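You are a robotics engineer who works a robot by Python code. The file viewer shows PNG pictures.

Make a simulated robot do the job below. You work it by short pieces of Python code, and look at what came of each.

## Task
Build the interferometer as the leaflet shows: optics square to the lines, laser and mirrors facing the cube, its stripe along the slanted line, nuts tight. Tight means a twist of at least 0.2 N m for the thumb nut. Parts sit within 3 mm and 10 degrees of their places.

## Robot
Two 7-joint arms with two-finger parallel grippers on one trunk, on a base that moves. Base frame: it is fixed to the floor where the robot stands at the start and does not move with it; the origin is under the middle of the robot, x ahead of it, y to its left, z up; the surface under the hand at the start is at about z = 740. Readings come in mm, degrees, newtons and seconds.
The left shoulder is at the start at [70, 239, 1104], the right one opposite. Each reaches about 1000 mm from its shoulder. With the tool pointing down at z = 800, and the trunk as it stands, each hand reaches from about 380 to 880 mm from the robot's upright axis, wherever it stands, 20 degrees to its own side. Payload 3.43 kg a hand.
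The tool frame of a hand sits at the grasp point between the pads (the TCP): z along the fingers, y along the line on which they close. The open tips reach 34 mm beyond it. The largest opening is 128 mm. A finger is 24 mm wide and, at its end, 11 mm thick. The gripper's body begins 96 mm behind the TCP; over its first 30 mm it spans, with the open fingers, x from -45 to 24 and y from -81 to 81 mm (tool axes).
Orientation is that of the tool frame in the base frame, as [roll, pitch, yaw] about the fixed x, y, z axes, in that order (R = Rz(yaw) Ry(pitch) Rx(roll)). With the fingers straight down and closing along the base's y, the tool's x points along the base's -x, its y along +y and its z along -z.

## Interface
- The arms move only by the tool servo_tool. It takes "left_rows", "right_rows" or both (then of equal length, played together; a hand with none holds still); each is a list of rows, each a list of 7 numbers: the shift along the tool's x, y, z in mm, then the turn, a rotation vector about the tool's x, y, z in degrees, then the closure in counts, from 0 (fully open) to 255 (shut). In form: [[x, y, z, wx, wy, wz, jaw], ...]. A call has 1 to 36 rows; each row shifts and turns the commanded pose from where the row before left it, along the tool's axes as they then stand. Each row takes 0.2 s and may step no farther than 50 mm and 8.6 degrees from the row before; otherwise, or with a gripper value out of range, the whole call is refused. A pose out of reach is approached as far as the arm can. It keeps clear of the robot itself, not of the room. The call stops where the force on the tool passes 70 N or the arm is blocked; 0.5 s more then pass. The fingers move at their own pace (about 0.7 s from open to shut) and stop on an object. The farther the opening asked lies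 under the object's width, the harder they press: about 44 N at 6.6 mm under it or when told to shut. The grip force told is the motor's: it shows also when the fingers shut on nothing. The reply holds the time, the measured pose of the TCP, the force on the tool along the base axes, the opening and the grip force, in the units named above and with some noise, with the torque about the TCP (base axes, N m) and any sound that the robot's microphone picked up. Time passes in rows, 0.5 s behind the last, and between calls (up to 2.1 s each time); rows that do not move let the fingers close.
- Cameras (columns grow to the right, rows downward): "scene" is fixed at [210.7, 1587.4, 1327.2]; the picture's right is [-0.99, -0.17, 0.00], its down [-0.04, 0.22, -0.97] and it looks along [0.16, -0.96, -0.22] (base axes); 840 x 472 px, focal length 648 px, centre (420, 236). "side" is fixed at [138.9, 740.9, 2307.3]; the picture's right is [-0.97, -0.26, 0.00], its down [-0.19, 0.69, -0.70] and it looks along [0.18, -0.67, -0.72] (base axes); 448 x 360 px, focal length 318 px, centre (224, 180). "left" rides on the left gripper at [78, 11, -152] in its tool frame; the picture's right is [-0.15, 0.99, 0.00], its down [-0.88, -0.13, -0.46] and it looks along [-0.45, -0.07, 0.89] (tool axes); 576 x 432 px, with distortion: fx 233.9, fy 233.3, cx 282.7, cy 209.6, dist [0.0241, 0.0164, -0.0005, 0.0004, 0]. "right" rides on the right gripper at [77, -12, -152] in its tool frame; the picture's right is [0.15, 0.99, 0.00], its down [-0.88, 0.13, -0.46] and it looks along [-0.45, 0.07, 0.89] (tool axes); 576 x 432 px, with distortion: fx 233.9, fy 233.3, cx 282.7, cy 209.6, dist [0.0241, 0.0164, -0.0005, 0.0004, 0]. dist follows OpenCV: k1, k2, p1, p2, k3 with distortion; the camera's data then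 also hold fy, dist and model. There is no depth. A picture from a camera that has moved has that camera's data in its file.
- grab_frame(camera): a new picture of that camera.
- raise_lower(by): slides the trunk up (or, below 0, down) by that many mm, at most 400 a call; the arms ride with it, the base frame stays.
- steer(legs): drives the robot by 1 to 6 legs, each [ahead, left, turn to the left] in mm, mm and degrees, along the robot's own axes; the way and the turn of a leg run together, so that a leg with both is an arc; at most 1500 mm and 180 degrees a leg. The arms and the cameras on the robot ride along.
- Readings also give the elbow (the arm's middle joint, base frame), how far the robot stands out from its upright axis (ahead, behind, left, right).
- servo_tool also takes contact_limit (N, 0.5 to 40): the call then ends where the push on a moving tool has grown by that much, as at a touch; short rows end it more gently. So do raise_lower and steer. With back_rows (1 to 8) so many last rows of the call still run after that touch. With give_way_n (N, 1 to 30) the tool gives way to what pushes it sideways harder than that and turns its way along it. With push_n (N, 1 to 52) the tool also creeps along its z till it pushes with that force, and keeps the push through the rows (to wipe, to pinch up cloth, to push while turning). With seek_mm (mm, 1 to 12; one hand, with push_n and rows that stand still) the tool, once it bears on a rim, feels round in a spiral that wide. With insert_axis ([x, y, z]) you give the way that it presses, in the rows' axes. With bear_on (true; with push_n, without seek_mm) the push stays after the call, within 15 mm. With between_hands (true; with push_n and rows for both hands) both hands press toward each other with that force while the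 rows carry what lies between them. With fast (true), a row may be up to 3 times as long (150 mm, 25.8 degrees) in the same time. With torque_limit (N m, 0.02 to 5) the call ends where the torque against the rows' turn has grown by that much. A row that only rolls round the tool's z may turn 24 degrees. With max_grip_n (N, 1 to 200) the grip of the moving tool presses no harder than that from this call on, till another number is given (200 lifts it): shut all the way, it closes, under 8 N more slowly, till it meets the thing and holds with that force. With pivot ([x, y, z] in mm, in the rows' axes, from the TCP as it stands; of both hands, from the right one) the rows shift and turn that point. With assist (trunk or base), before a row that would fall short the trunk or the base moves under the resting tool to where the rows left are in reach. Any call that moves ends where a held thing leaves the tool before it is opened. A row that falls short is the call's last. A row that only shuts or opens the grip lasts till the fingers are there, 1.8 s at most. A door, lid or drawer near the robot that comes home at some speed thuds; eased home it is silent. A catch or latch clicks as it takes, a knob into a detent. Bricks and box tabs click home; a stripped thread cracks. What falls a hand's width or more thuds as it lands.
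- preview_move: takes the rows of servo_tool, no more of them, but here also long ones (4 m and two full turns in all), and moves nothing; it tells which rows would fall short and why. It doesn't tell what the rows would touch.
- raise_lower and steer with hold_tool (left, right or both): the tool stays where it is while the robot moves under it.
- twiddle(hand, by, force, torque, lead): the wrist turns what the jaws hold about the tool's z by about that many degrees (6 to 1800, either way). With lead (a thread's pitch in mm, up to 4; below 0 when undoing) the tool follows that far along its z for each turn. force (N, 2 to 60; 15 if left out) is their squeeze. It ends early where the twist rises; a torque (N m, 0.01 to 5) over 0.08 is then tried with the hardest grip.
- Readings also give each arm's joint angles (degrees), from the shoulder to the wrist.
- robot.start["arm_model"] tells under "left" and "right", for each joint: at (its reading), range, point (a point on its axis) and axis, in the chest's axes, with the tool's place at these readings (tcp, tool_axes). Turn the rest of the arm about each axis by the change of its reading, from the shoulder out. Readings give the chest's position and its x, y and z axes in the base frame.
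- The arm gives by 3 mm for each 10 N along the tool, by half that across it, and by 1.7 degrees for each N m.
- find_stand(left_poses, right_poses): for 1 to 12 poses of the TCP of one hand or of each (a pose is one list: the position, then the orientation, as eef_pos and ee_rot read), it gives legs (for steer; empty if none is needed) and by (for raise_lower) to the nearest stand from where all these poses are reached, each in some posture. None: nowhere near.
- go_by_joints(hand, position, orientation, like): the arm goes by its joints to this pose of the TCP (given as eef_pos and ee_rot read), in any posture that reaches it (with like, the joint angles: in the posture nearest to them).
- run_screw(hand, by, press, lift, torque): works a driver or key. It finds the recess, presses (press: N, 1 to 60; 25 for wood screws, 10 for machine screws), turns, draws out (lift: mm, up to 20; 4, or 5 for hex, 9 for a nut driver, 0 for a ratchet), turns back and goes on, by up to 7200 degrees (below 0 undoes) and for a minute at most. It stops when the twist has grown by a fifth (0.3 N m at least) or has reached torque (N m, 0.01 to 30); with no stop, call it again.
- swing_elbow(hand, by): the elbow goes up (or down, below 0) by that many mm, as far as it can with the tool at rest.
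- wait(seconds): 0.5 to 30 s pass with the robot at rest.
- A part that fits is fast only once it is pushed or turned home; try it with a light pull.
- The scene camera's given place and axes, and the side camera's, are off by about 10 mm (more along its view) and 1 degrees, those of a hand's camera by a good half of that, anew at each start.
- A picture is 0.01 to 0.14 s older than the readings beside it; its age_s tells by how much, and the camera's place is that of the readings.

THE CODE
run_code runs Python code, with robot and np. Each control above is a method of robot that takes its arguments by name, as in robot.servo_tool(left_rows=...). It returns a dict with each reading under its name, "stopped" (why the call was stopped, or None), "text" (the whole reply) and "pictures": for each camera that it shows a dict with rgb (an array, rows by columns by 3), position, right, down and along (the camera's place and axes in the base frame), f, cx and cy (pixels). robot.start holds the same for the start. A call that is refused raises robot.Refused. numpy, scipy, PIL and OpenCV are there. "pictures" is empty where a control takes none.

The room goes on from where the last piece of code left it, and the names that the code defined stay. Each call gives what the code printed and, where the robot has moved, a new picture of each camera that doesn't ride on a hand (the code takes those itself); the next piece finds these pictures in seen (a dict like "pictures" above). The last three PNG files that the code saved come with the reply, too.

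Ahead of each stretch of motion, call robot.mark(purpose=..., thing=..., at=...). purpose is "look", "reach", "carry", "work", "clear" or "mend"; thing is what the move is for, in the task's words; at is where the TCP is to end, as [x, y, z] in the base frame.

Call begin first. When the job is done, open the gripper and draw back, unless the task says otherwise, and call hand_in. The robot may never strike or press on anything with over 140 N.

Request:
begin()

```text
The code runs in /workdir/runs/start0.
time_s: 0.0
left_eef_pos: [494.5, 165.6, 1011.3]
left_ee_rot: [180.0, -0.1, -179.9]
left_ft_force: [-0.3, -0.4, 0.6]
left_torque: [0.0, 0.05, -0.01]
left_grip_width: 128.0
left_grasp_force: 0.2
left_joint angles: [88.8, 36.2, -63.1, 119.1, -77.6, 113.2, -94.8]
left_elbow: [431.4, 467.4, 1108.9]
right_eef_pos: [495.6, -266.1, 1081.6]
right_ee_rot: [-180.0, 0.0, 180.0]
right_ft_force: [0.5, -0.7, -0.4]
right_torque: [0.0, 0.01, -0.01]
right_grip_width: 128.0
right_grasp_force: 0.0
right_joint angles: [99.2, 48.7, -65.5, 114.8, -70.0, 115.2, -108.1]
right_elbow: [368.1, -541.4, 1166.1]
trunk travel left (down, up): [-584.0, 356.0]
robot x, y, heading: [-3.5, -0.8, -0.1]
stands out: [547.0, 299.0, 549.0, 623.0]
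chest position: [3.7, 0.0, 1102.8]
chest axes: [[1.0, 0.0, -0.004], [0.0, 1.0, 0.0004], [0.004, -0.0004, 1.0]]
at 0 s; pictures: scene, side
```

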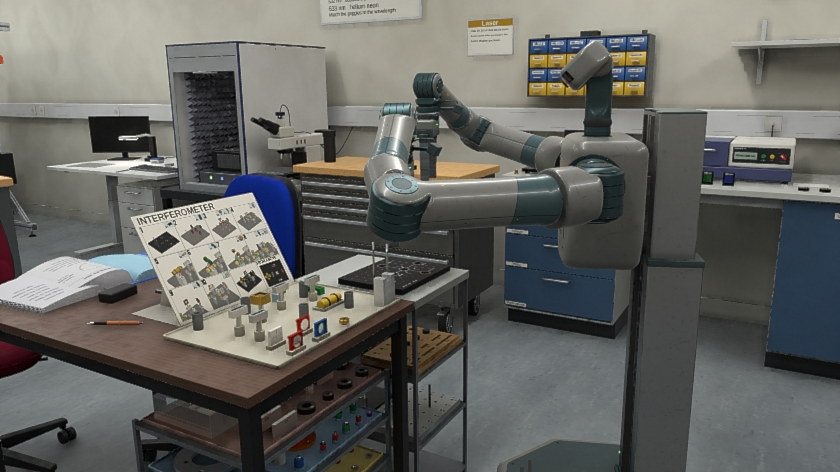

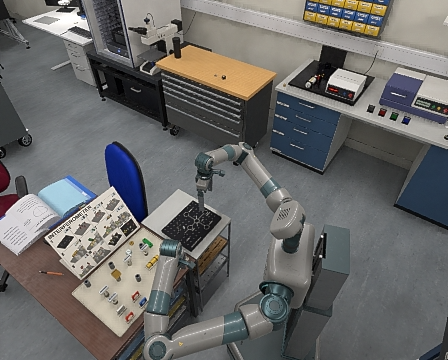

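```python
from PIL import Image
import cv2
print(robot.start.keys())
def save(p,name,s=1):
    im=Image.fromarray(p['rgb'])
    if s!=1: im=im.resize((int(im.width*s),int(im.height*s)),Image.LANCZOS)
    im.save(name)
L=robot.grab_frame(camera='left'); R=robot.grab_frame(camera='right')
print(L['text'])
pl=L['pictures']['left']; pr=R['pictures']['right']
print({k:v for k,v in pl.items() if k!='rgb'})
save(pl,'l.png',2); save(pr,'r.png',2)
sc=robot.start['pictures']['scene']
Image.fromarray(sc['rgb'][180:380,120:480]).resize((1440,800),Image.LANCZOS).save('s.png')
print(robot.start['arm_model'])
```

```text
dict_keys(['stopped', 'text', 'time_s', 'left_eef_pos', 'left_ee_rot', 'left_ft_force', 'left_torque', 'left_grip_width', 'left_grasp_force', 'left_joint angles', 'left_elbow', 'right_eef_pos', 'right_ee_rot', 'right_ft_force', 'right_torque', 'right_grip_width', 'right_grasp_force', 'right_joint angles', 'right_elbow', 'trunk travel left (down, up)', 'robot x, y, heading', 'stands out', 'chest position', 'chest axes', 'pictures', 'arm_model'])
taken
{'position': array([ 419. ,  176. , 1163.8]), 'right': array([0.1466, 0.9892, 0.0014]), 'down': array([ 0.8815, -0.1313,  0.4535]), 'along': array([ 0.4488, -0.0652, -0.8912]), 'f': 233.9, 'cx': 282.7, 'cy': 209.6, 'fy': 233.3, 'dist': array([ 0.0241,  0.0164, -0.0005,  0.0004,  0.    ]), 'model': 'radial', 'age_s': 0.036}
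{'left': {'at': [88.82, 36.17, -63.15, 119.07, -77.65, 113.15, -94.8], 'range': [[-66.0, 170.0], [-23.0, 147.0], [-147.0, 147.0], [2.0, 144.0], [-164.0, 164.0], [-115.0, 115.0], [-172.0, 172.0]], 'point': [[65.6, 163.7, 0.6], [65.6, 239.9, 0.5], [169.3, 315.7, -1.2], [428.8, 469.2, 9.1], [468.3, 375.9, 58.2], [485.4, 166.2, 148.4], [485.8, 166.2, 93.4]], 'axis': [[0.0, -1.0, 0.0004], [0.0166, 0.0004, 0.9999], [-0.8072, -0.5901, 0.0136], [0.2517, -0.365, -0.8963], [-0.0746, 0.9161, -0.394], [0.9964, 0.0841, 0.0069], [-0.007, 0.0003, 1.0]], 'slides': [False, False, False, False, False, False, False], 'tcp': [487.0, 166.2, -87.6], 'tool_axes': [[-1.0, -0.0004, -0.007], [-0.0004, 1.0, -0.0003], [0.007, -0.0003, -1.0]]}, 'right': {'at': [99.17, 48.66, -65.55, 114.79, -69.98, 115.15, -108.06], 'range': [[-66.0, 170.0], [-23.0, 147.0], [-147.0, 147.0], [2.0, 144.0], [-164.0, 164.0], [-115.0, 115.0], [-172.0, 172.0]], 'point': [[65.6, -162.9, 0.7], [65.6, -239.0, 0.7], [149.3, -335.5, 14.6], [364.5, -541.0, 64.0], [422.0, -462.3, 120.3], [485.6, -265.3, 217.9], [486.0, -265.3, 162.9]], 'axis': [[0.0, -1.0, 0.0004], [0.1633, -0.0004, -0.9866], [0.6516, -0.7508, 0.1082], [-0.4553, -0.2731, 0.8474], [0.2776, 0.8608, 0.4265], [-0.9507, 0.31, -0.007], [0.0071, -0.0005, -1.0]], 'slides': [False, False, False, False, False, False, False], 'tcp': [487.3, -265.4, -18.1], 'tool_axes': [[-1.0, 0.0, -0.0071], [0.0, 1.0, -0.0005], [0.0071, -0.0005, -1.0]]}}
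at 0 s; pictures: l.png, r.png, s.png
```

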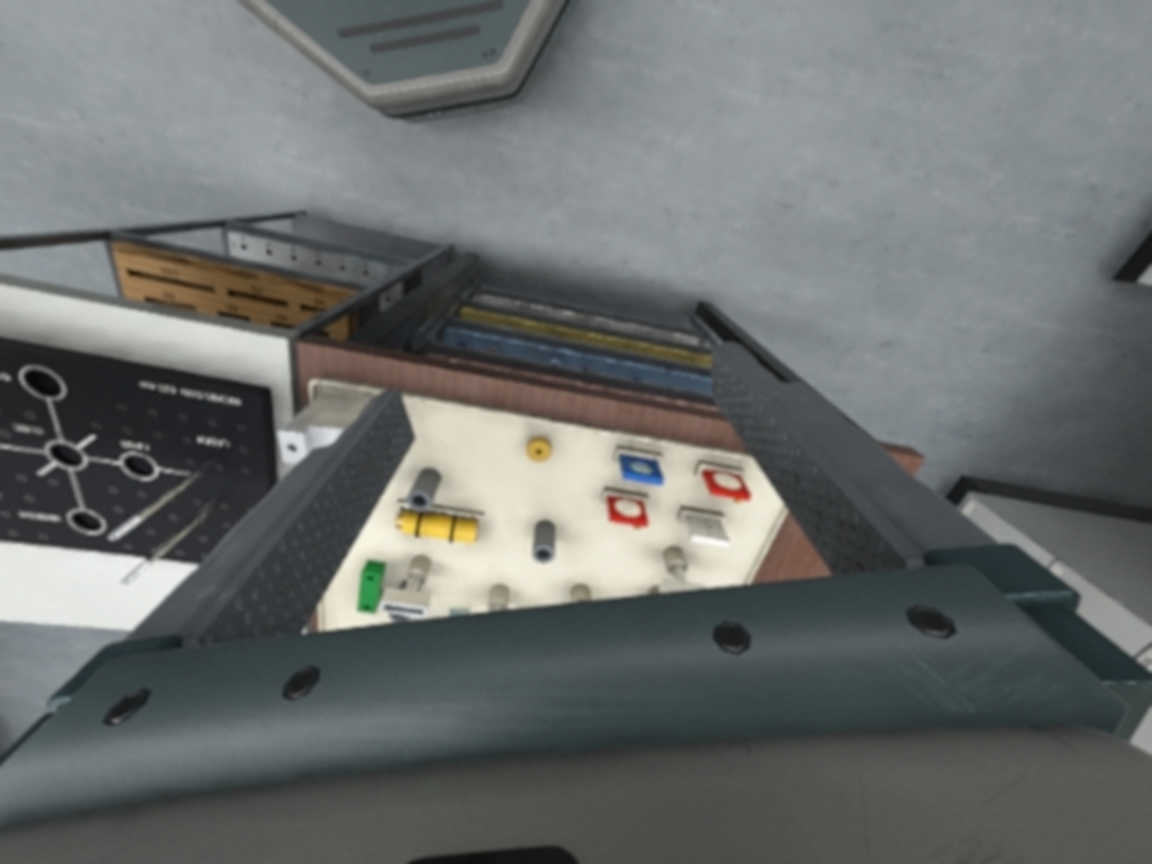

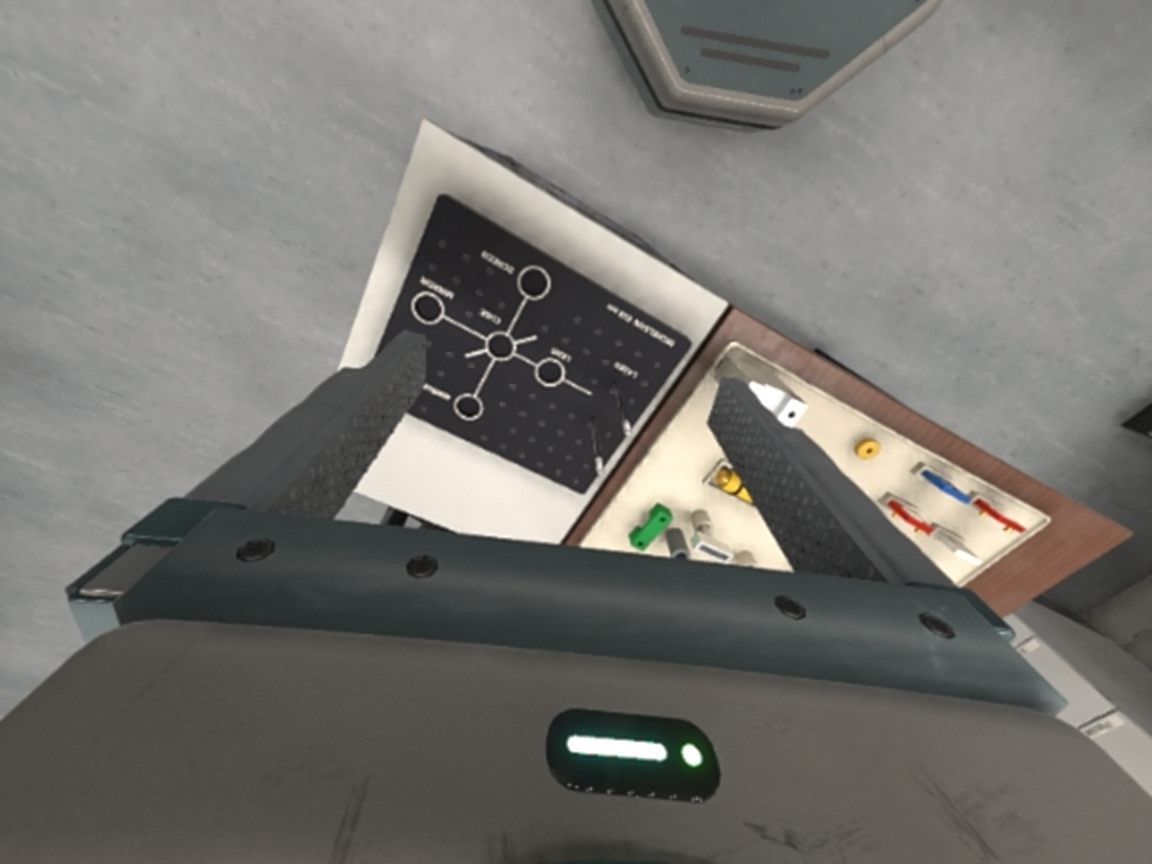

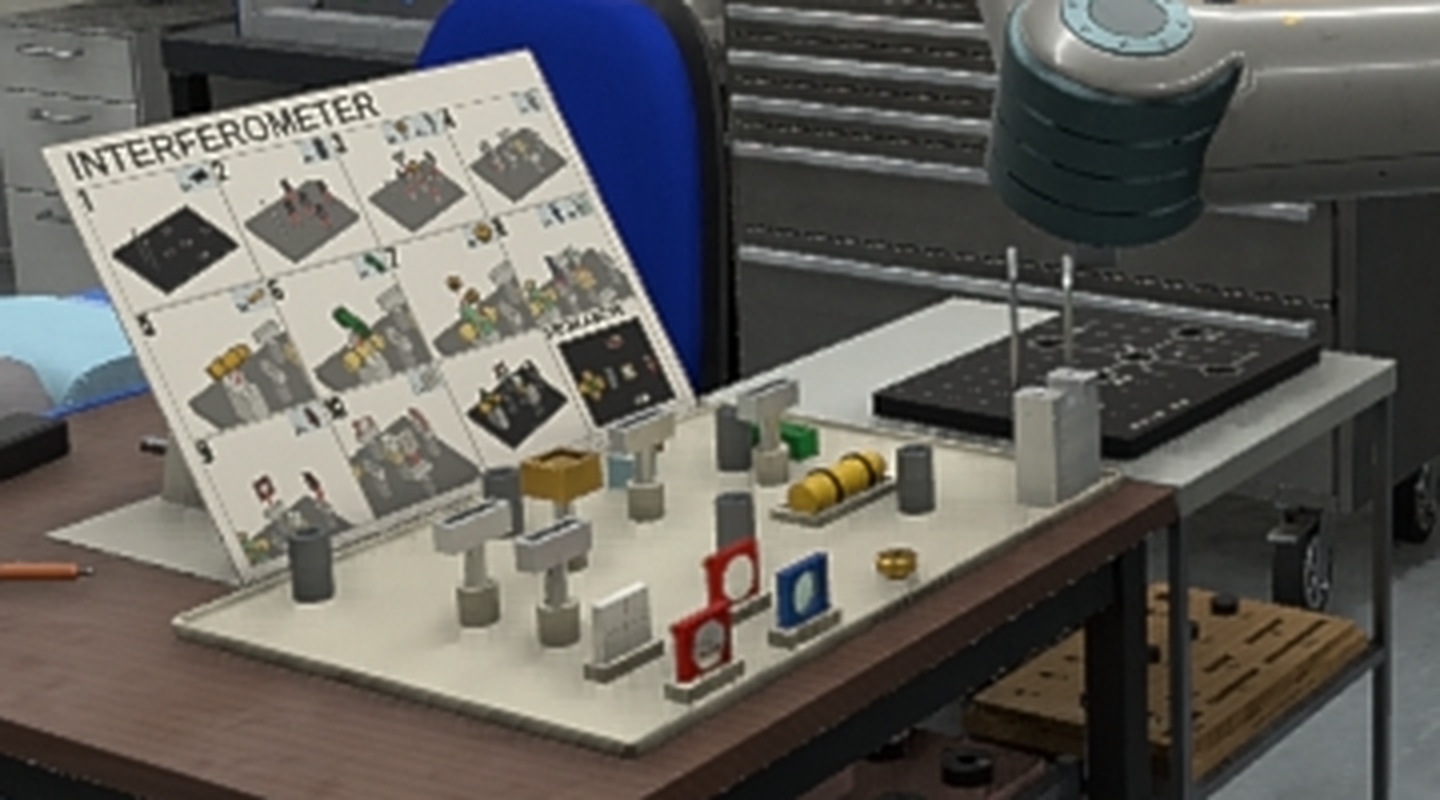

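```python
from scipy.spatial.transform import Rotation as Rot
def Kd(p):
    K=np.array([[p['f'],0,p['cx']],[0,p.get('fy',p['f']),p['cy']],[0,0,1.]])
    d=np.array(p.get('dist',np.zeros(5)),float)
    return K,d
def Rc(p):
    M=np.array([p['right'],p['down'],p['along']],float)
    U,_,Vt=np.linalg.svd(M); return U@Vt
def proj(p,X):
    X=np.atleast_2d(np.array(X,float)); K,d=Kd(p)
    c=(X-np.array(p['position']))@Rc(p).T
    x=c[:,0]/c[:,2]; y=c[:,1]/c[:,2]; r2=x*x+y*y
    k=1+d[0]*r2+d[1]*r2*r2+d[4]*r2**3
    xd=x*k+2*d[2]*x*y+d[3]*(r2+2*x*x); yd=y*k+d[2]*(r2+2*y*y)+2*d[3]*x*y
    uv=np.stack([K[0,0]*xd+K[0,2],K[1,1]*yd+K[1,2]],1)
    uv[c[:,2]<=1]=-1e4
    return uv
def ray(p,uv):
    K,d=Kd(p)
    n=cv2.undistortPoints(np.array(uv,float).reshape(-1,1,2),K,d).reshape(-1,2)
    v=np.c_[n,np.ones(len(n))]@Rc(p)
    return v/np.linalg.norm(v,axis=1,keepdims=True)
def onz(p,uv,z):
    v=ray(p,uv); o=np.array(p['position'],float)
    return o+v*((z-o[2])/v[:,2])[:,None]
def tri(obs):
    A=np.zeros((3,3));b=np.zeros(3)
    for p,uv in obs:
        v=ray(p,uv)[0];M=np.eye(3)-np.outer(v,v);A+=M;b+=M@np.array(p['position'])
    X=np.linalg.solve(A,b)
    return X,[np.round(proj(p,X)[0]-uv,1) for p,uv in obs]
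def avg(cam,n=6):
    ps=[robot.grab_frame(camera=cam)['pictures'][cam] for _ in range(n)]
    p=dict(ps[-1]); p['rgb']=np.mean([q['rgb'].astype(float) for q in ps],0).round().astype(np.uint8)
    for k in ('position','right','down','along'): p[k]=np.mean([q[k] for q in ps],0)
    return p
def ortho(p,z,x0,x1,y0,y1,s=3,grid=20,name=None):
    # up=+x, left=+y
    xs=x1-(np.arange(int((x1-x0)*s))+.5)/s; ys=y1-(np.arange(int((y1-y0)*s))+.5)/s
    X,Y=np.meshgrid(xs,ys,indexing='ij')
    uv=proj(p,np.c_[X.ravel(),Y.ravel(),np.full(X.size,z)]).astype(np.float32).reshape(X.shape+(2,))
    im=cv2.remap(p['rgb'],uv[...,0],uv[...,1],cv2.INTER_CUBIC)
    if grid:
        ov=im.copy()
        for x in np.arange(np.ceil(x0/grid)*grid,x1,grid):
            r=int((x1-x)*s); cv2.line(ov,(0,r),(im.shape[1],r),(0,200,255),1)
        for y in np.arange(np.ceil(y0/grid)*grid,y1,grid):
            c=int((y1-y)*s); cv2.line(ov,(c,0),(c,im.shape[0]),(0,200,255),1)
        im=cv2.addWeighted(ov,.3,im,.7,0)
        for x in np.arange(np.ceil(x0/grid)*grid,x1,grid):
            cv2.putText(im,str(int(x)),(0,int((x1-x)*s)+4),0,.4,(255,0,255),1)
        for y in np.arange(np.ceil(y0/grid)*grid,y1,grid):
            cv2.putText(im,str(int(y)),(int((y1-y)*s)-12,10),0,.4,(255,0,255),1)
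    if name: Image.fromarray(im).save(name)
    return im
def crop(p,u0,v0,u1,v1,s,name=None,tick=10,pts=None):
    im=cv2.resize(p['rgb'][v0:v1,u0:u1],None,fx=s,fy=s,interpolation=cv2.INTER_CUBIC)
    if tick:
        for u in range(int(np.ceil(u0/tick)*tick),u1,tick):
            c=int((u-u0+.5)*s); cv2.line(im,(c,0),(c,6),(255,0,255),1); cv2.putText(im,str(u),(c-12,18),0,.4,(255,0,255),1)
        for v in range(int(np.ceil(v0/tick)*tick),v1,tick):
            r=int((v-v0+.5)*s); cv2.line(im,(0,r),(6,r),(255,0,255),1); cv2.putText(im,str(v),(8,r+4),0,.4,(255,0,255),1)
    if pts is not None:
        for u,v in pts: cv2.circle(im,(int((u-u0+.5)*s),int((v-v0+.5)*s)),1,(0,255,0),-1)
    if name: Image.fromarray(im).save(name)
    return im
S0=avg('scene',10); D0=avg('side',10); L0=avg('left'); R0=avg('right')
print(robot.grab_frame(camera='left').keys())
crop(S0,125,185,305,335,8,'a.png',0)
crop(D0,40,180,240,345,7,'b.png')
a=ortho(L0,745,350,850,-450,500,1.5,50); b=ortho(R0,745,350,850,-450,500,1.5,50)
Image.fromarray(np.vstack([a,b])).save('c.png')
```

```text
dict_keys(['stopped', 'text', 'taken', 'pictures'])
at 0 s; pictures: a.png, b.png, c.png
```

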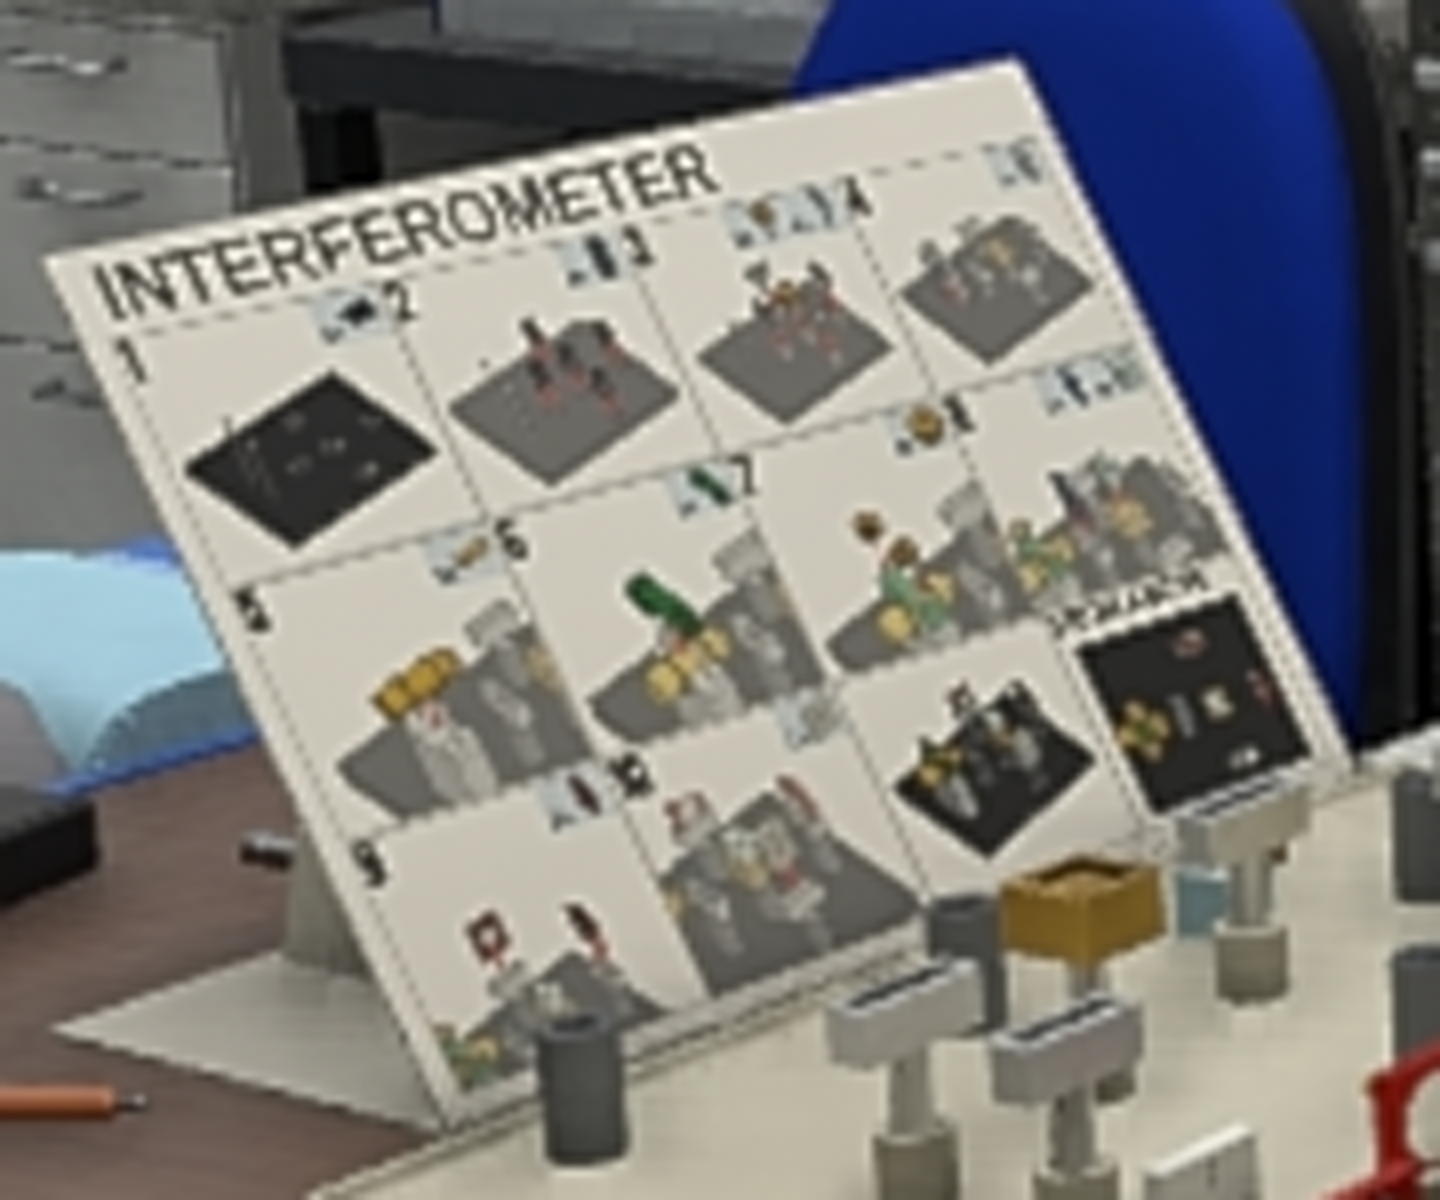

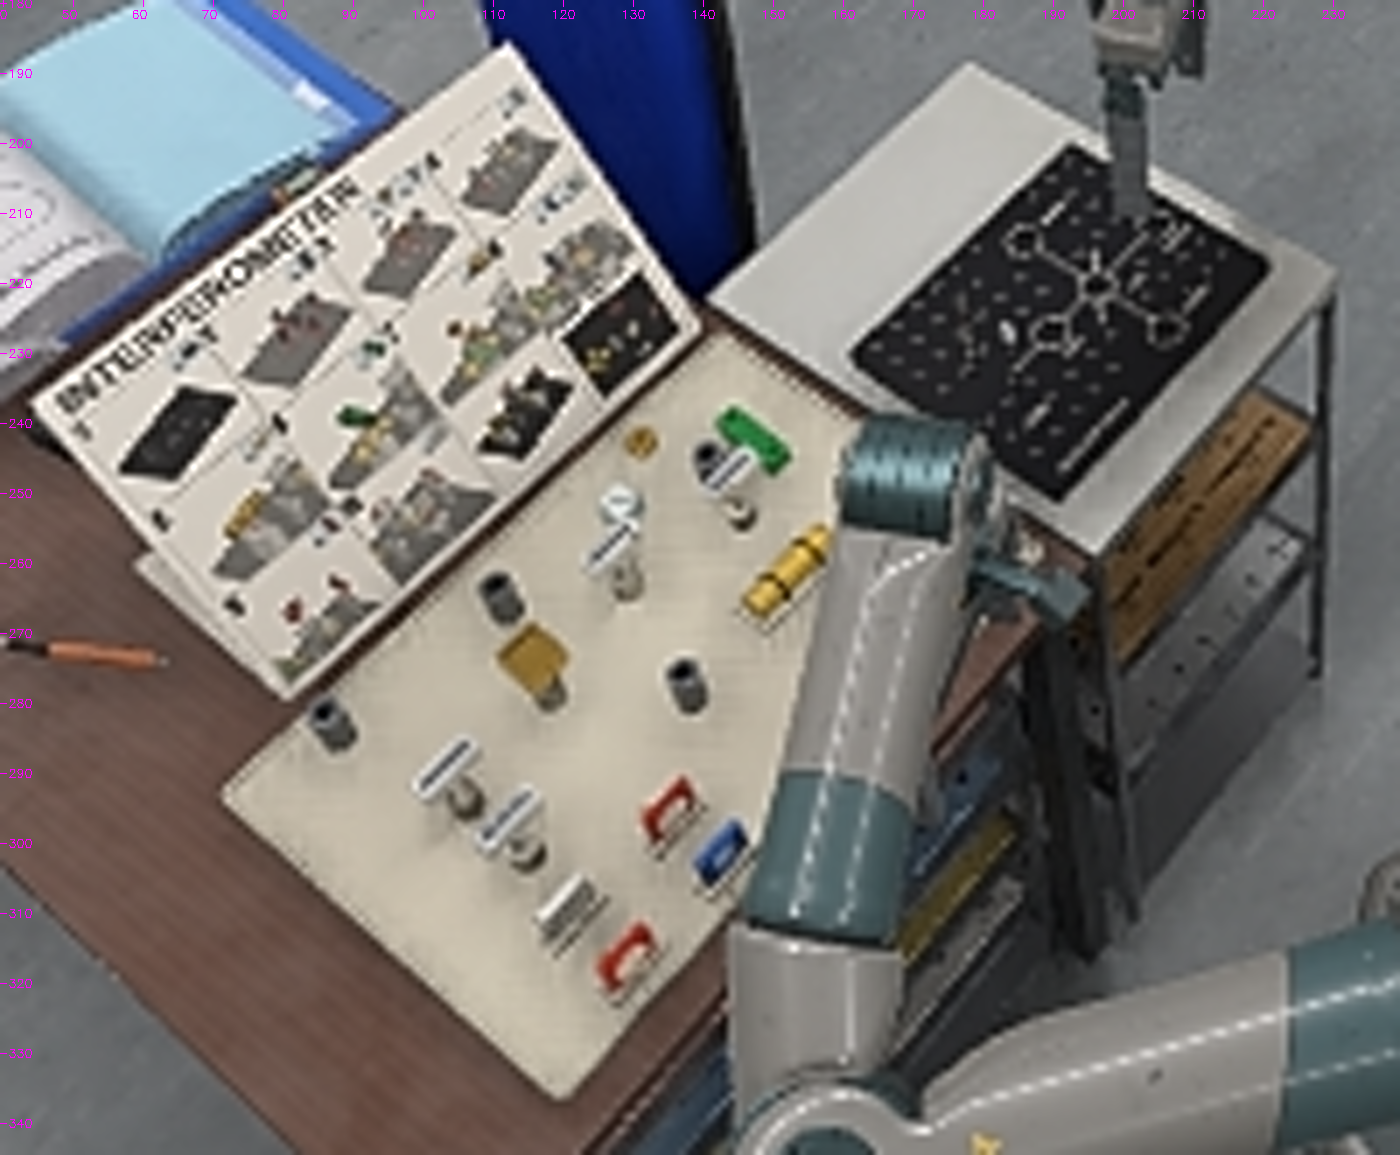

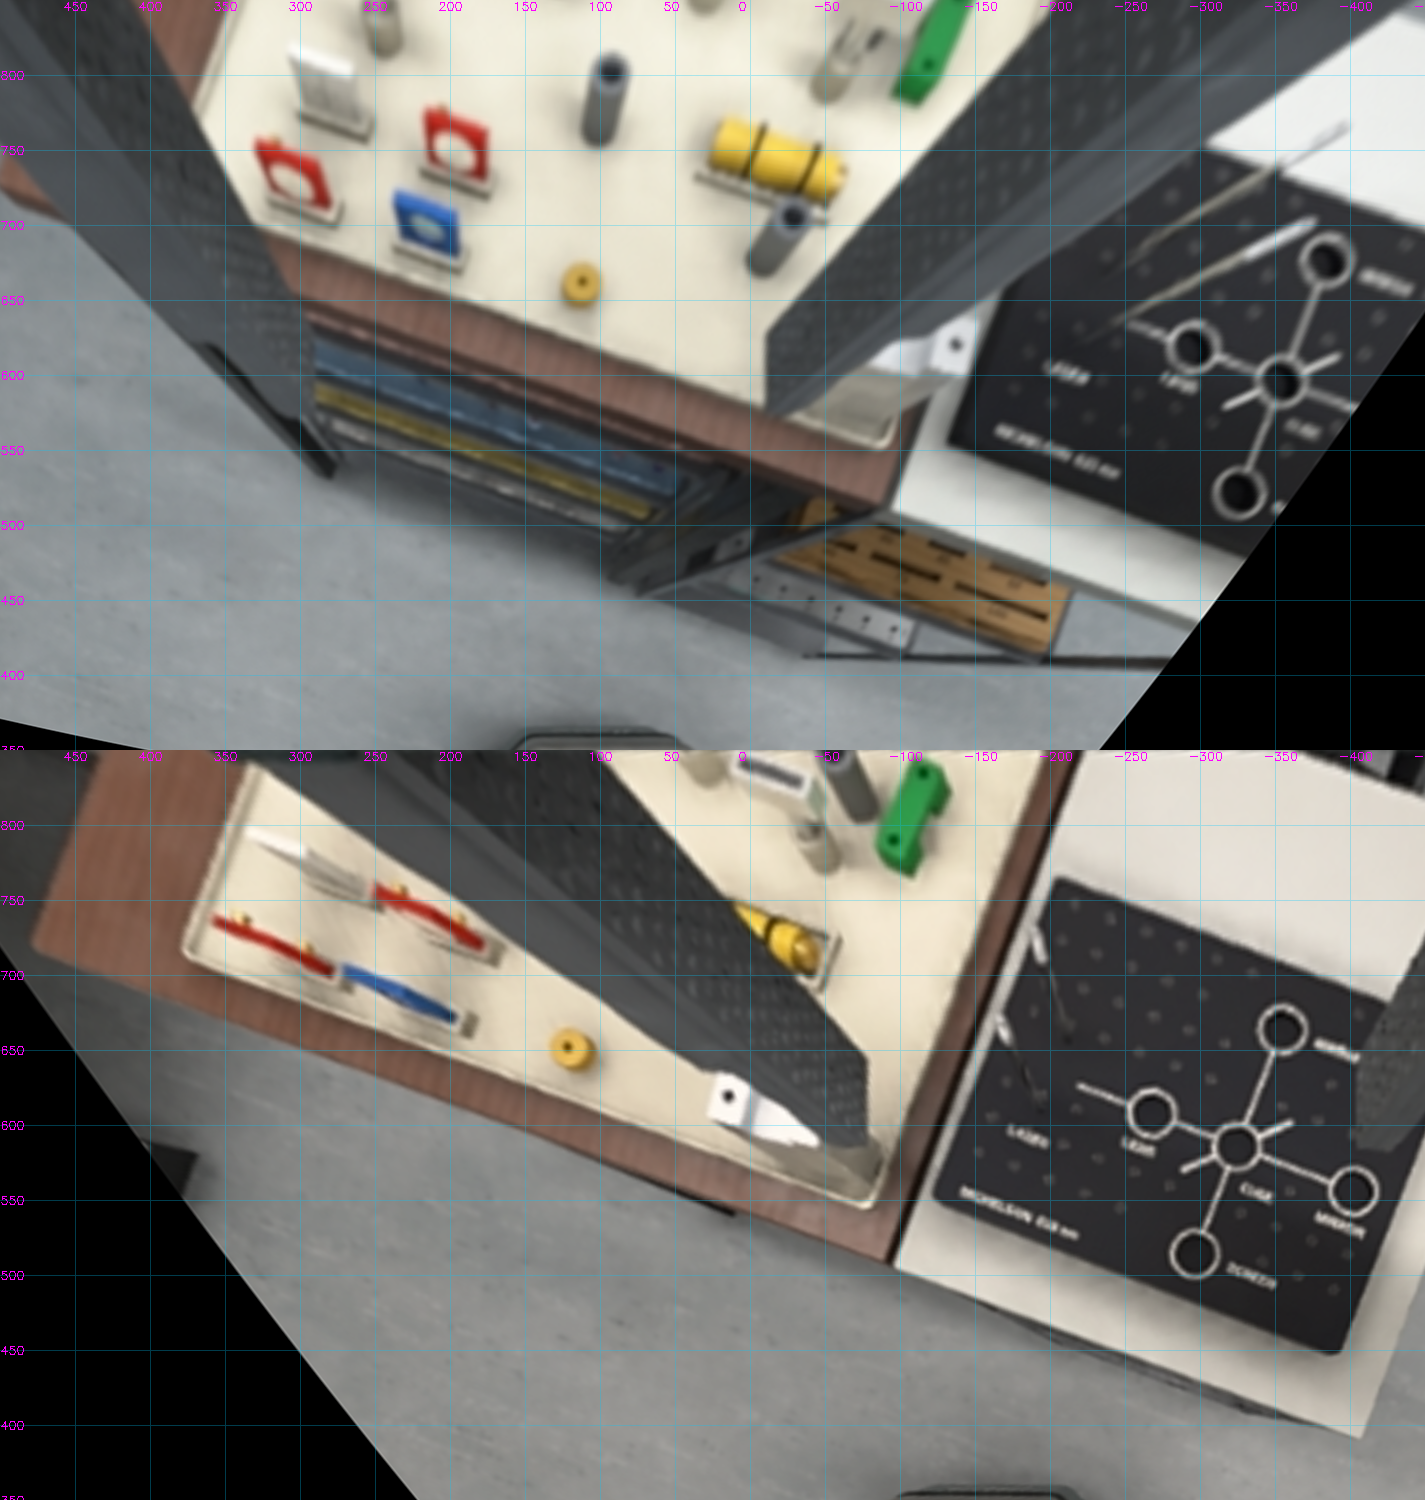

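```python
sc_c=[(125+45/8-.5,185+258/8-.5),(125+1015/8-.5,185+57/8-.5),(125+1355/8-.5,185+770/8-.5),(125+447/8-.5,185+1130/8-.5)]
sd_c=[(40+28/7-.5,180+400/7-.5),(40+508/7-.5,180+40/7-.5),(40+703/7-.5,180+326/7-.5),(40+288/7-.5,180+700/7-.5)]
LC=[]
for a,b in zip(sc_c,sd_c):
    X,e=tri([(S0,a),(D0,b)]);print(X.round(),e);LC.append(X)
LC=np.array(LC)
print(np.linalg.norm(LC[0]-LC[1]),np.linalg.norm(LC[1]-LC[2]))
H=cv2.getPerspectiveTransform(np.float32(sc_c),np.float32([[0,0],[1500,0],[1500,1100],[0,1100]]))
Image.fromarray(cv2.warpPerspective(S0['rgb'],H,(1500,1100),flags=cv2.INTER_CUBIC)).save('a.png')
ortho(D0,745,400,1100,-550,450,1.5,50,'b.png')
# board holes by the two hand cameras
for n,a,b in [('cube',(66,455),(501,346)),('lens',(138,466),(550,372)),('screen',(42,383),(534,283)),('m1',(86,521),(468,406)),('nut',(539,449),(868,451)),('corner',(293,337),(731,305))]:
    print(n,tri([(L0,np.array(a)/2-.25),(R0,np.array(b)/2-.25)]))
print('base',tri([(L0,np.array((385,115))/2),(R0,np.array((657,115))/2)]))
crop(S0,160,230,400,370,6,'c.png')
```

```text
[1206.  128. 1012.] [array([-1.3, -0.5]), array([0.8, 0. ])]
[1052. -260. 1019.] [array([-0.6, -0.2]), array([0.4, 0.1])]
[ 909. -206.  759.] [array([-1.3, -0.3]), array([0.7, 0.1])]
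[1063.  182.  750.] [array([-1.8, -0.5]), array([0.9, 0.1])]
417.18758503694653 301.60816291735927
cube (array([ 580.94283878, -321.25897936,  770.19399345]), [array([-0.8, -2. ]), array([-0.1,  1.9])])
lens (array([ 602.2711947 , -267.76541017,  769.33860377]), [array([-0.6, -2. ]), array([-0.1,  1.9])])
screen (array([ 512.08923339, -295.08841143,  771.00156853]), [array([-0.9, -1.6]), array([-0.1,  1.5])])
m1 (array([ 656.01842546, -351.52246899,  768.20144147]), [array([-0.5, -2.2]), array([-0.1,  2. ])])
nut (array([651.04858698, 114.164478  , 754.65902304]), [array([-0.3, -1.3]), array([-0. ,  1.1])])
corner (array([509.04601423, -90.75808791, 741.10011414]), [array([-0.2, -0.6]), array([-0.1,  0.6])])
base (array([ 282.42845857, -122.20048305,  173.76535894]), [array([0.6, 2.2]), array([ 0.5, -2. ])])
at 0 s; pictures: a.png, b.png, c.png
```

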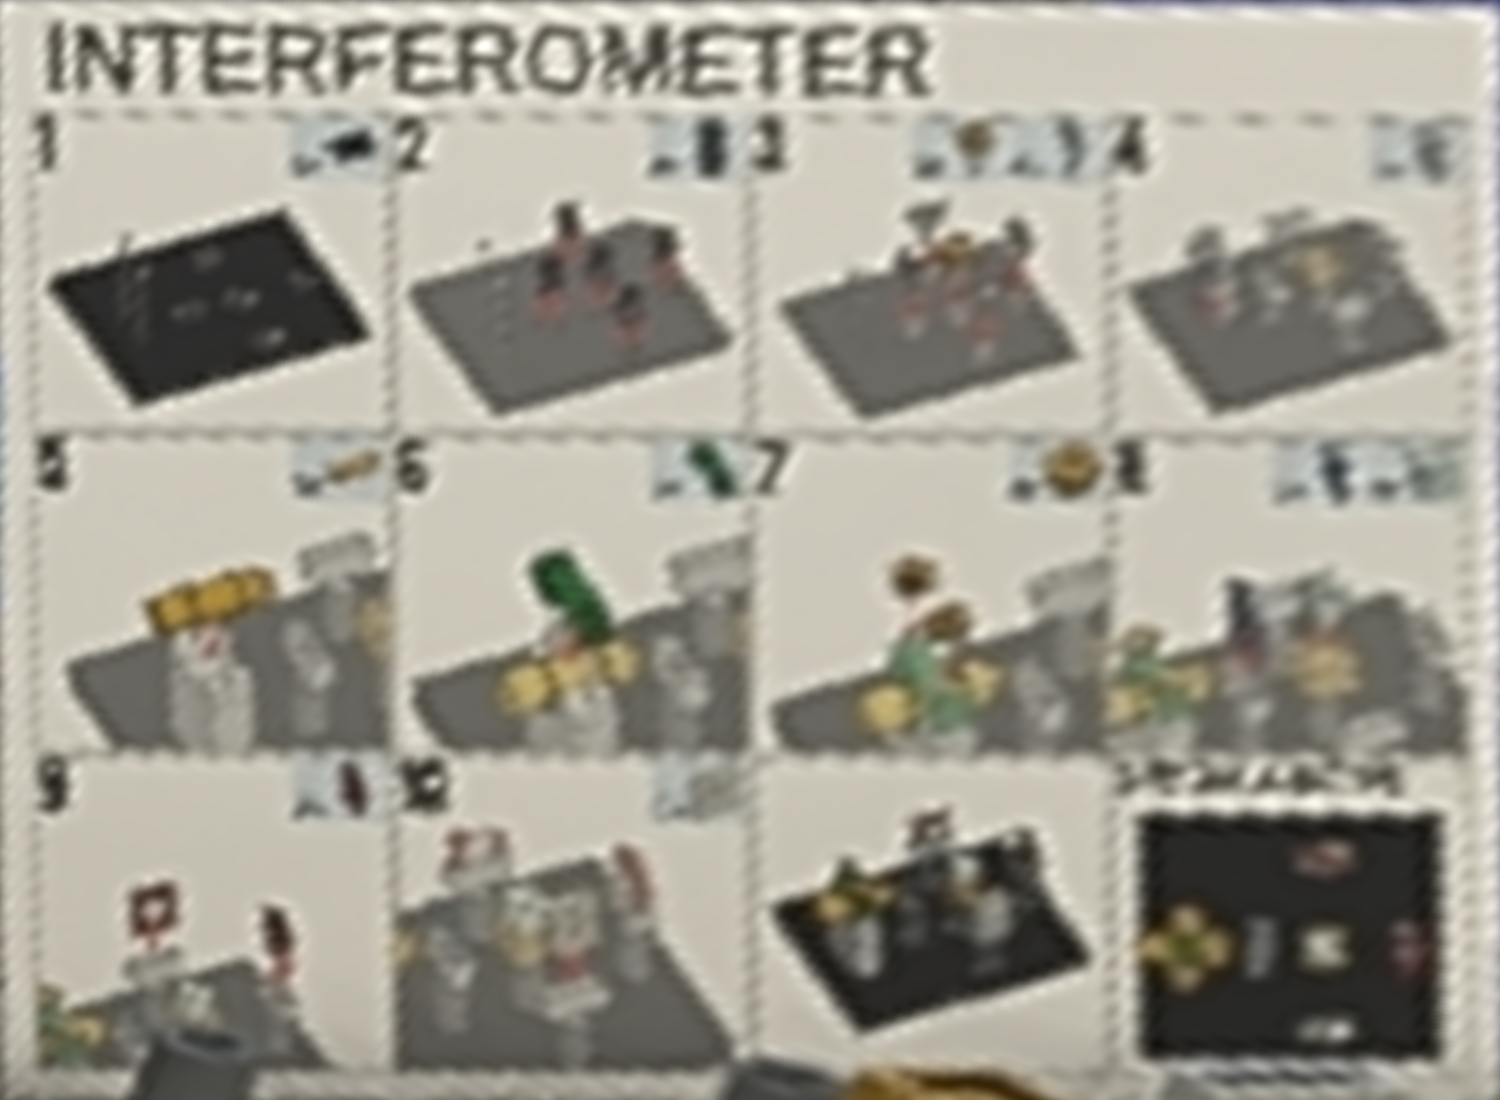

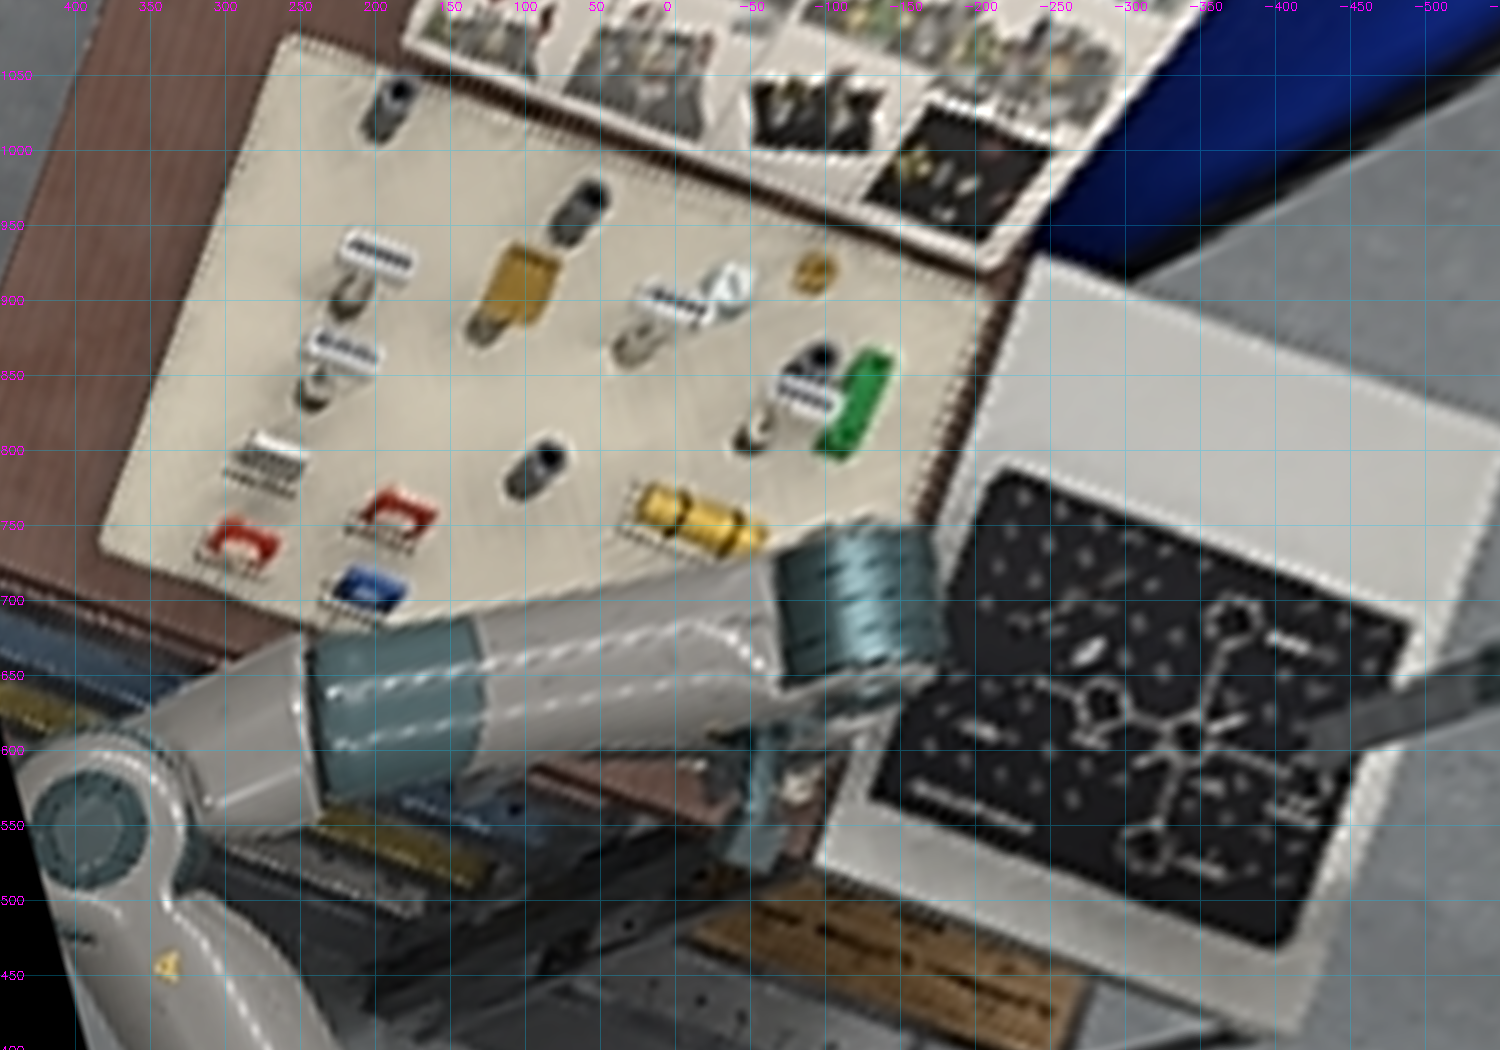

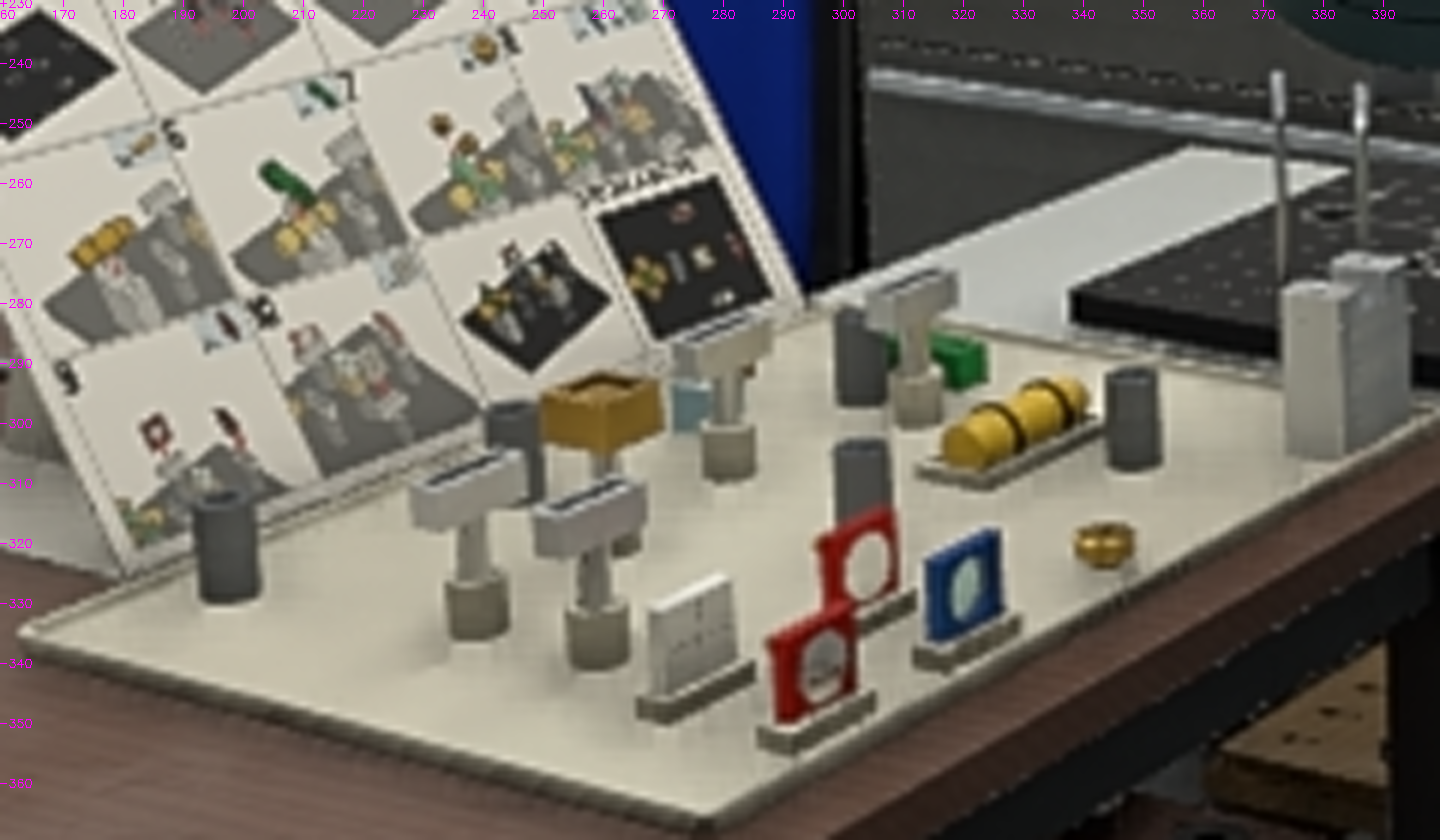

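```python
from scipy.optimize import least_squares
TH=-20.5
def Rz(a): return Rot.from_euler('z',a,degrees=True).as_matrix()
def Ry(a): return Rot.from_euler('y',a,degrees=True).as_matrix()
def Rx(a): return Rot.from_euler('x',a,degrees=True).as_matrix()
RT=Rz(TH)
def B(u,v,z): return RT@np.array([u,v,z],float)
def T(X): return np.array(X,float)@RT
DOWN=np.diag([-1.,1,-1])
def Rd(yaw=0,tilt=0): return Rz(TH+yaw)@Ry(-tilt)@DOWN
def eul(R): return Rot.from_matrix(R).as_euler('xyz',degrees=True)
AM=robot.start['arm_model']
def fk(h,q):
    m=AM[h]; R=np.eye(3); t=np.zeros(3); pts=[]
    for i in range(7):
        a=np.array(m['axis'][i]);a=a/np.linalg.norm(a);p=np.array(m['point'][i])
        pts.append(R@p+t)
        Ri=Rot.from_rotvec(a*np.radians(q[i]-m['at'][i])).as_matrix()
        t=R@(p-Ri@p)+t; R=R@Ri
    return R@np.array(m['tcp'])+t, R@np.array(m['tool_axes']).T, np.array(pts)
def ik(h,P,R,stand,q0=None,ez=None,cz=1102.8):
    m=AM[h]; Rb=Rz(stand[2]); o=np.array([stand[0],stand[1],cz])
    Pc=Rb.T@(P-o); Rcg=Rb.T@R; q0=np.array(m['at'] if q0 is None else q0); rg=np.array(m['range'])
    q0=np.clip(q0,rg[:,0]+1,rg[:,1]-1)
    def f(q):
        p,r,pts=fk(h,q)
        return np.r_[p-Pc,300*Rot.from_matrix(r@Rcg.T).as_rotvec(),0.01*(q-q0), 0 if ez is None else 0.02*(pts[3,2]+cz-ez)]
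    s=least_squares(f,q0,bounds=(rg[:,0],rg[:,1]))
    return s.x,np.linalg.norm(s.fun[:6]),(Rb@fk(h,s.x)[2].T).T+o
tg={'H5':((1003,197,795),0),'H5up':((1003,197,900),0),'mir':((710,300,800),0),'nut2':((900,-90,782),0),'V':((590,-50,830),0),'V90':((590,-50,960),-90),
 'm2':((550,-395,810),0),'m2r':((550,-395,930),-90),'m1':((656,-351,810),0),'m1u':((656,-351,930),0),'scr':((512,-295,810),0),'lens':((602,-268,880),-90),'stud':((630,-200,990),-90)}
for k,(P,y) in tg.items(): print(k,T(P).round())
print(robot.find_stand(left_poses=[list(P)+list(eul(Rd(y))) for P,y in list(tg.values())[:12]])['text'])
for u0,v0,hd in [(105,60,0),(105,60,-15),(105,100,-25)]:
    st=list(B(u0,v0,0)[:2])+[TH+hd]; print('stand',np.round(st))
    for k,(P,y) in tg.items():
        q,e,pts=ik('left',np.array(P,float),Rd(y),st,ez=1120)
        print('  ',k,q.round(),round(e,1),T(pts[3]).round())
```

```text
H5 [870. 536. 795.]
H5up [870. 536. 900.]
mir [560. 530. 800.]
nut2 [875. 231. 782.]
V [570. 160. 830.]
V90 [570. 160. 960.]
m2 [ 654. -177.  810.]
m2r [ 654. -177.  930.]
m1 [737. -99. 810.]
m1u [737. -99. 930.]
scr [583. -97. 810.]
lens [658. -40. 880.]
stud [660.  33. 990.]
legs: [[150.0, 0.0, 0.0], [0.0, 0.0, -30.0]]
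by: 0.0
stand [119.  19. -20.]
   H5 [  85.   38.  -92.   45.  -90.   83. -172.] 9.2 [ 526.  539. 1070.]
   H5up [  93.   39.  -90.   46.  -90.   92. -172.] 7.8 [ 526.  541. 1120.]
   mir [  98.   79. -111.  118.  -95.   78. -140.] 0.0 [ 286.  714. 1108.]
   nut2 [  93.   16. -115.   54.  -73.   73. -145.] 0.0 [ 591.  390. 1110.]
   V [  93.   31. -100.  124.  -93.   82.  -87.] 0.0 [ 554.  494. 1117.]
   V90 [  80.   26.  -62.  124.  -84.  115. -172.] 10.7 [ 565.  462. 1053.]
   m2 [  93.  -17. -105.   65.  -81.   77.  -99.] 0.0 [ 570.  143. 1115.]
   m2r [  95.  -12.  -87.   79.  -90.   91. -172.] 54.0 [ 580.  176. 1142.]
   m1 [  92.  -10. -106.   60.  -79.   77. -111.] 0.0 [ 587.  196. 1114.]
   m1u [  91.   -9.  -81.   60.  -93.   98. -111.] 0.0 [ 588.  201. 1119.]
   scr [  92.   -5. -102.   94.  -88.   78.  -82.] 0.0 [ 595.  234. 1117.]
   lens [  94.    4.  -94.   97.  -90.   86. -172.] 42.2 [ 599.  298. 1135.]
   stud [  88.   10.  -68.  102.  -90.  112. -172.] 49.1 [ 598.  341. 1099.]
stand [119.  19. -36.]
   H5 [  95.   62. -112.   61.  -79.   75. -169.] 0.0 [ 543.  569. 1110.]
   H5up [  93.   64.  -90.   62.  -90.   94. -167.] 0.0 [ 535.  577. 1115.]
   mir [  75.  103.  -90.  124.  -96.   76. -143.] 0.0 [ 281.  701. 1120.]
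   nut2 [  93.   42. -111.   74.  -82.   73. -134.] 0.0 [ 627.  440. 1113.]
   V [  93.   50. -102.  135.  -95.   82.  -79.] 0.0 [ 600.  493. 1116.]
   V90 [  91.   49.  -73.  134.  -77.  102. -169.] 0.0 [ 604.  487. 1118.]
   m2 [  92.    3. -103.   82.  -86.   78.  -86.] 0.0 [ 642.  153. 1116.]
   m2r [  92.    4.  -83.   85.  -90.   97. -172.] 14.4 [ 645.  162. 1120.]
   m1 [  92.   12. -104.   80.  -85.   78.  -98.] 0.0 [ 657.  222. 1116.]
   m1u [ 91.  13. -82.  79. -90.  98. -98.] 0.0 [ 657.  226. 1119.]
   scr [  93.   13. -102.  106.  -91.   78.  -71.] 0.0 [ 657.  225. 1117.]
   lens [  90.   22.  -88.  104.  -90.   92. -172.] 7.6 [ 659.  297. 1106.]
   stud [  85.   27.  -63.  109.  -86.  115. -172.] 10.5 [ 655.  338. 1083.]
stand [133.  57. -46.]
   H5 [  97.   78. -112.   73.  -84.   77. -161.] 0.0 [ 550.  612. 1106.]
   H5up [  94.   79.  -90.   74.  -90.   94. -160.] 0.0 [ 543.  618. 1112.]
   mir [  82.  116.  -98.  131.  -98.   76. -139.] 0.0 [ 292.  718. 1120.]
   nut2 [  94.   54. -111.   83.  -85.   73. -127.] 0.0 [ 656.  470. 1113.]
   V [  94.   56. -103.  140.  -96.   82.  -71.] 0.0 [ 648.  485. 1115.]
   V90 [  91.   55.  -72.  138.  -75.  102. -160.] 0.0 [ 651.  479. 1118.]
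   m2 [  92.   11. -103.   85.  -86.   78.  -81.] 0.0 [ 673.  153. 1116.]
   m2r [  91.   11.  -82.   85.  -89.   98. -171.] 0.0 [ 674.  157. 1119.]
   m1 [  93.   21. -104.   84.  -86.   78.  -92.] 0.0 [ 691.  229. 1116.]
   m1u [ 91.  22. -83.  84. -89.  98. -92.] 0.0 [ 691.  233. 1118.]
   scr [  93.   19. -103.  109.  -91.   78.  -66.] 0.0 [ 689.  216. 1116.]
   lens [  92.   30.  -91.  107.  -88.   90. -168.] 0.0 [ 695.  296. 1117.]
   stud [  91.   38.  -71.  112.  -82.  108. -169.] 0.0 [ 691.  353. 1119.]
at 0 s; pictures: scene, side
```

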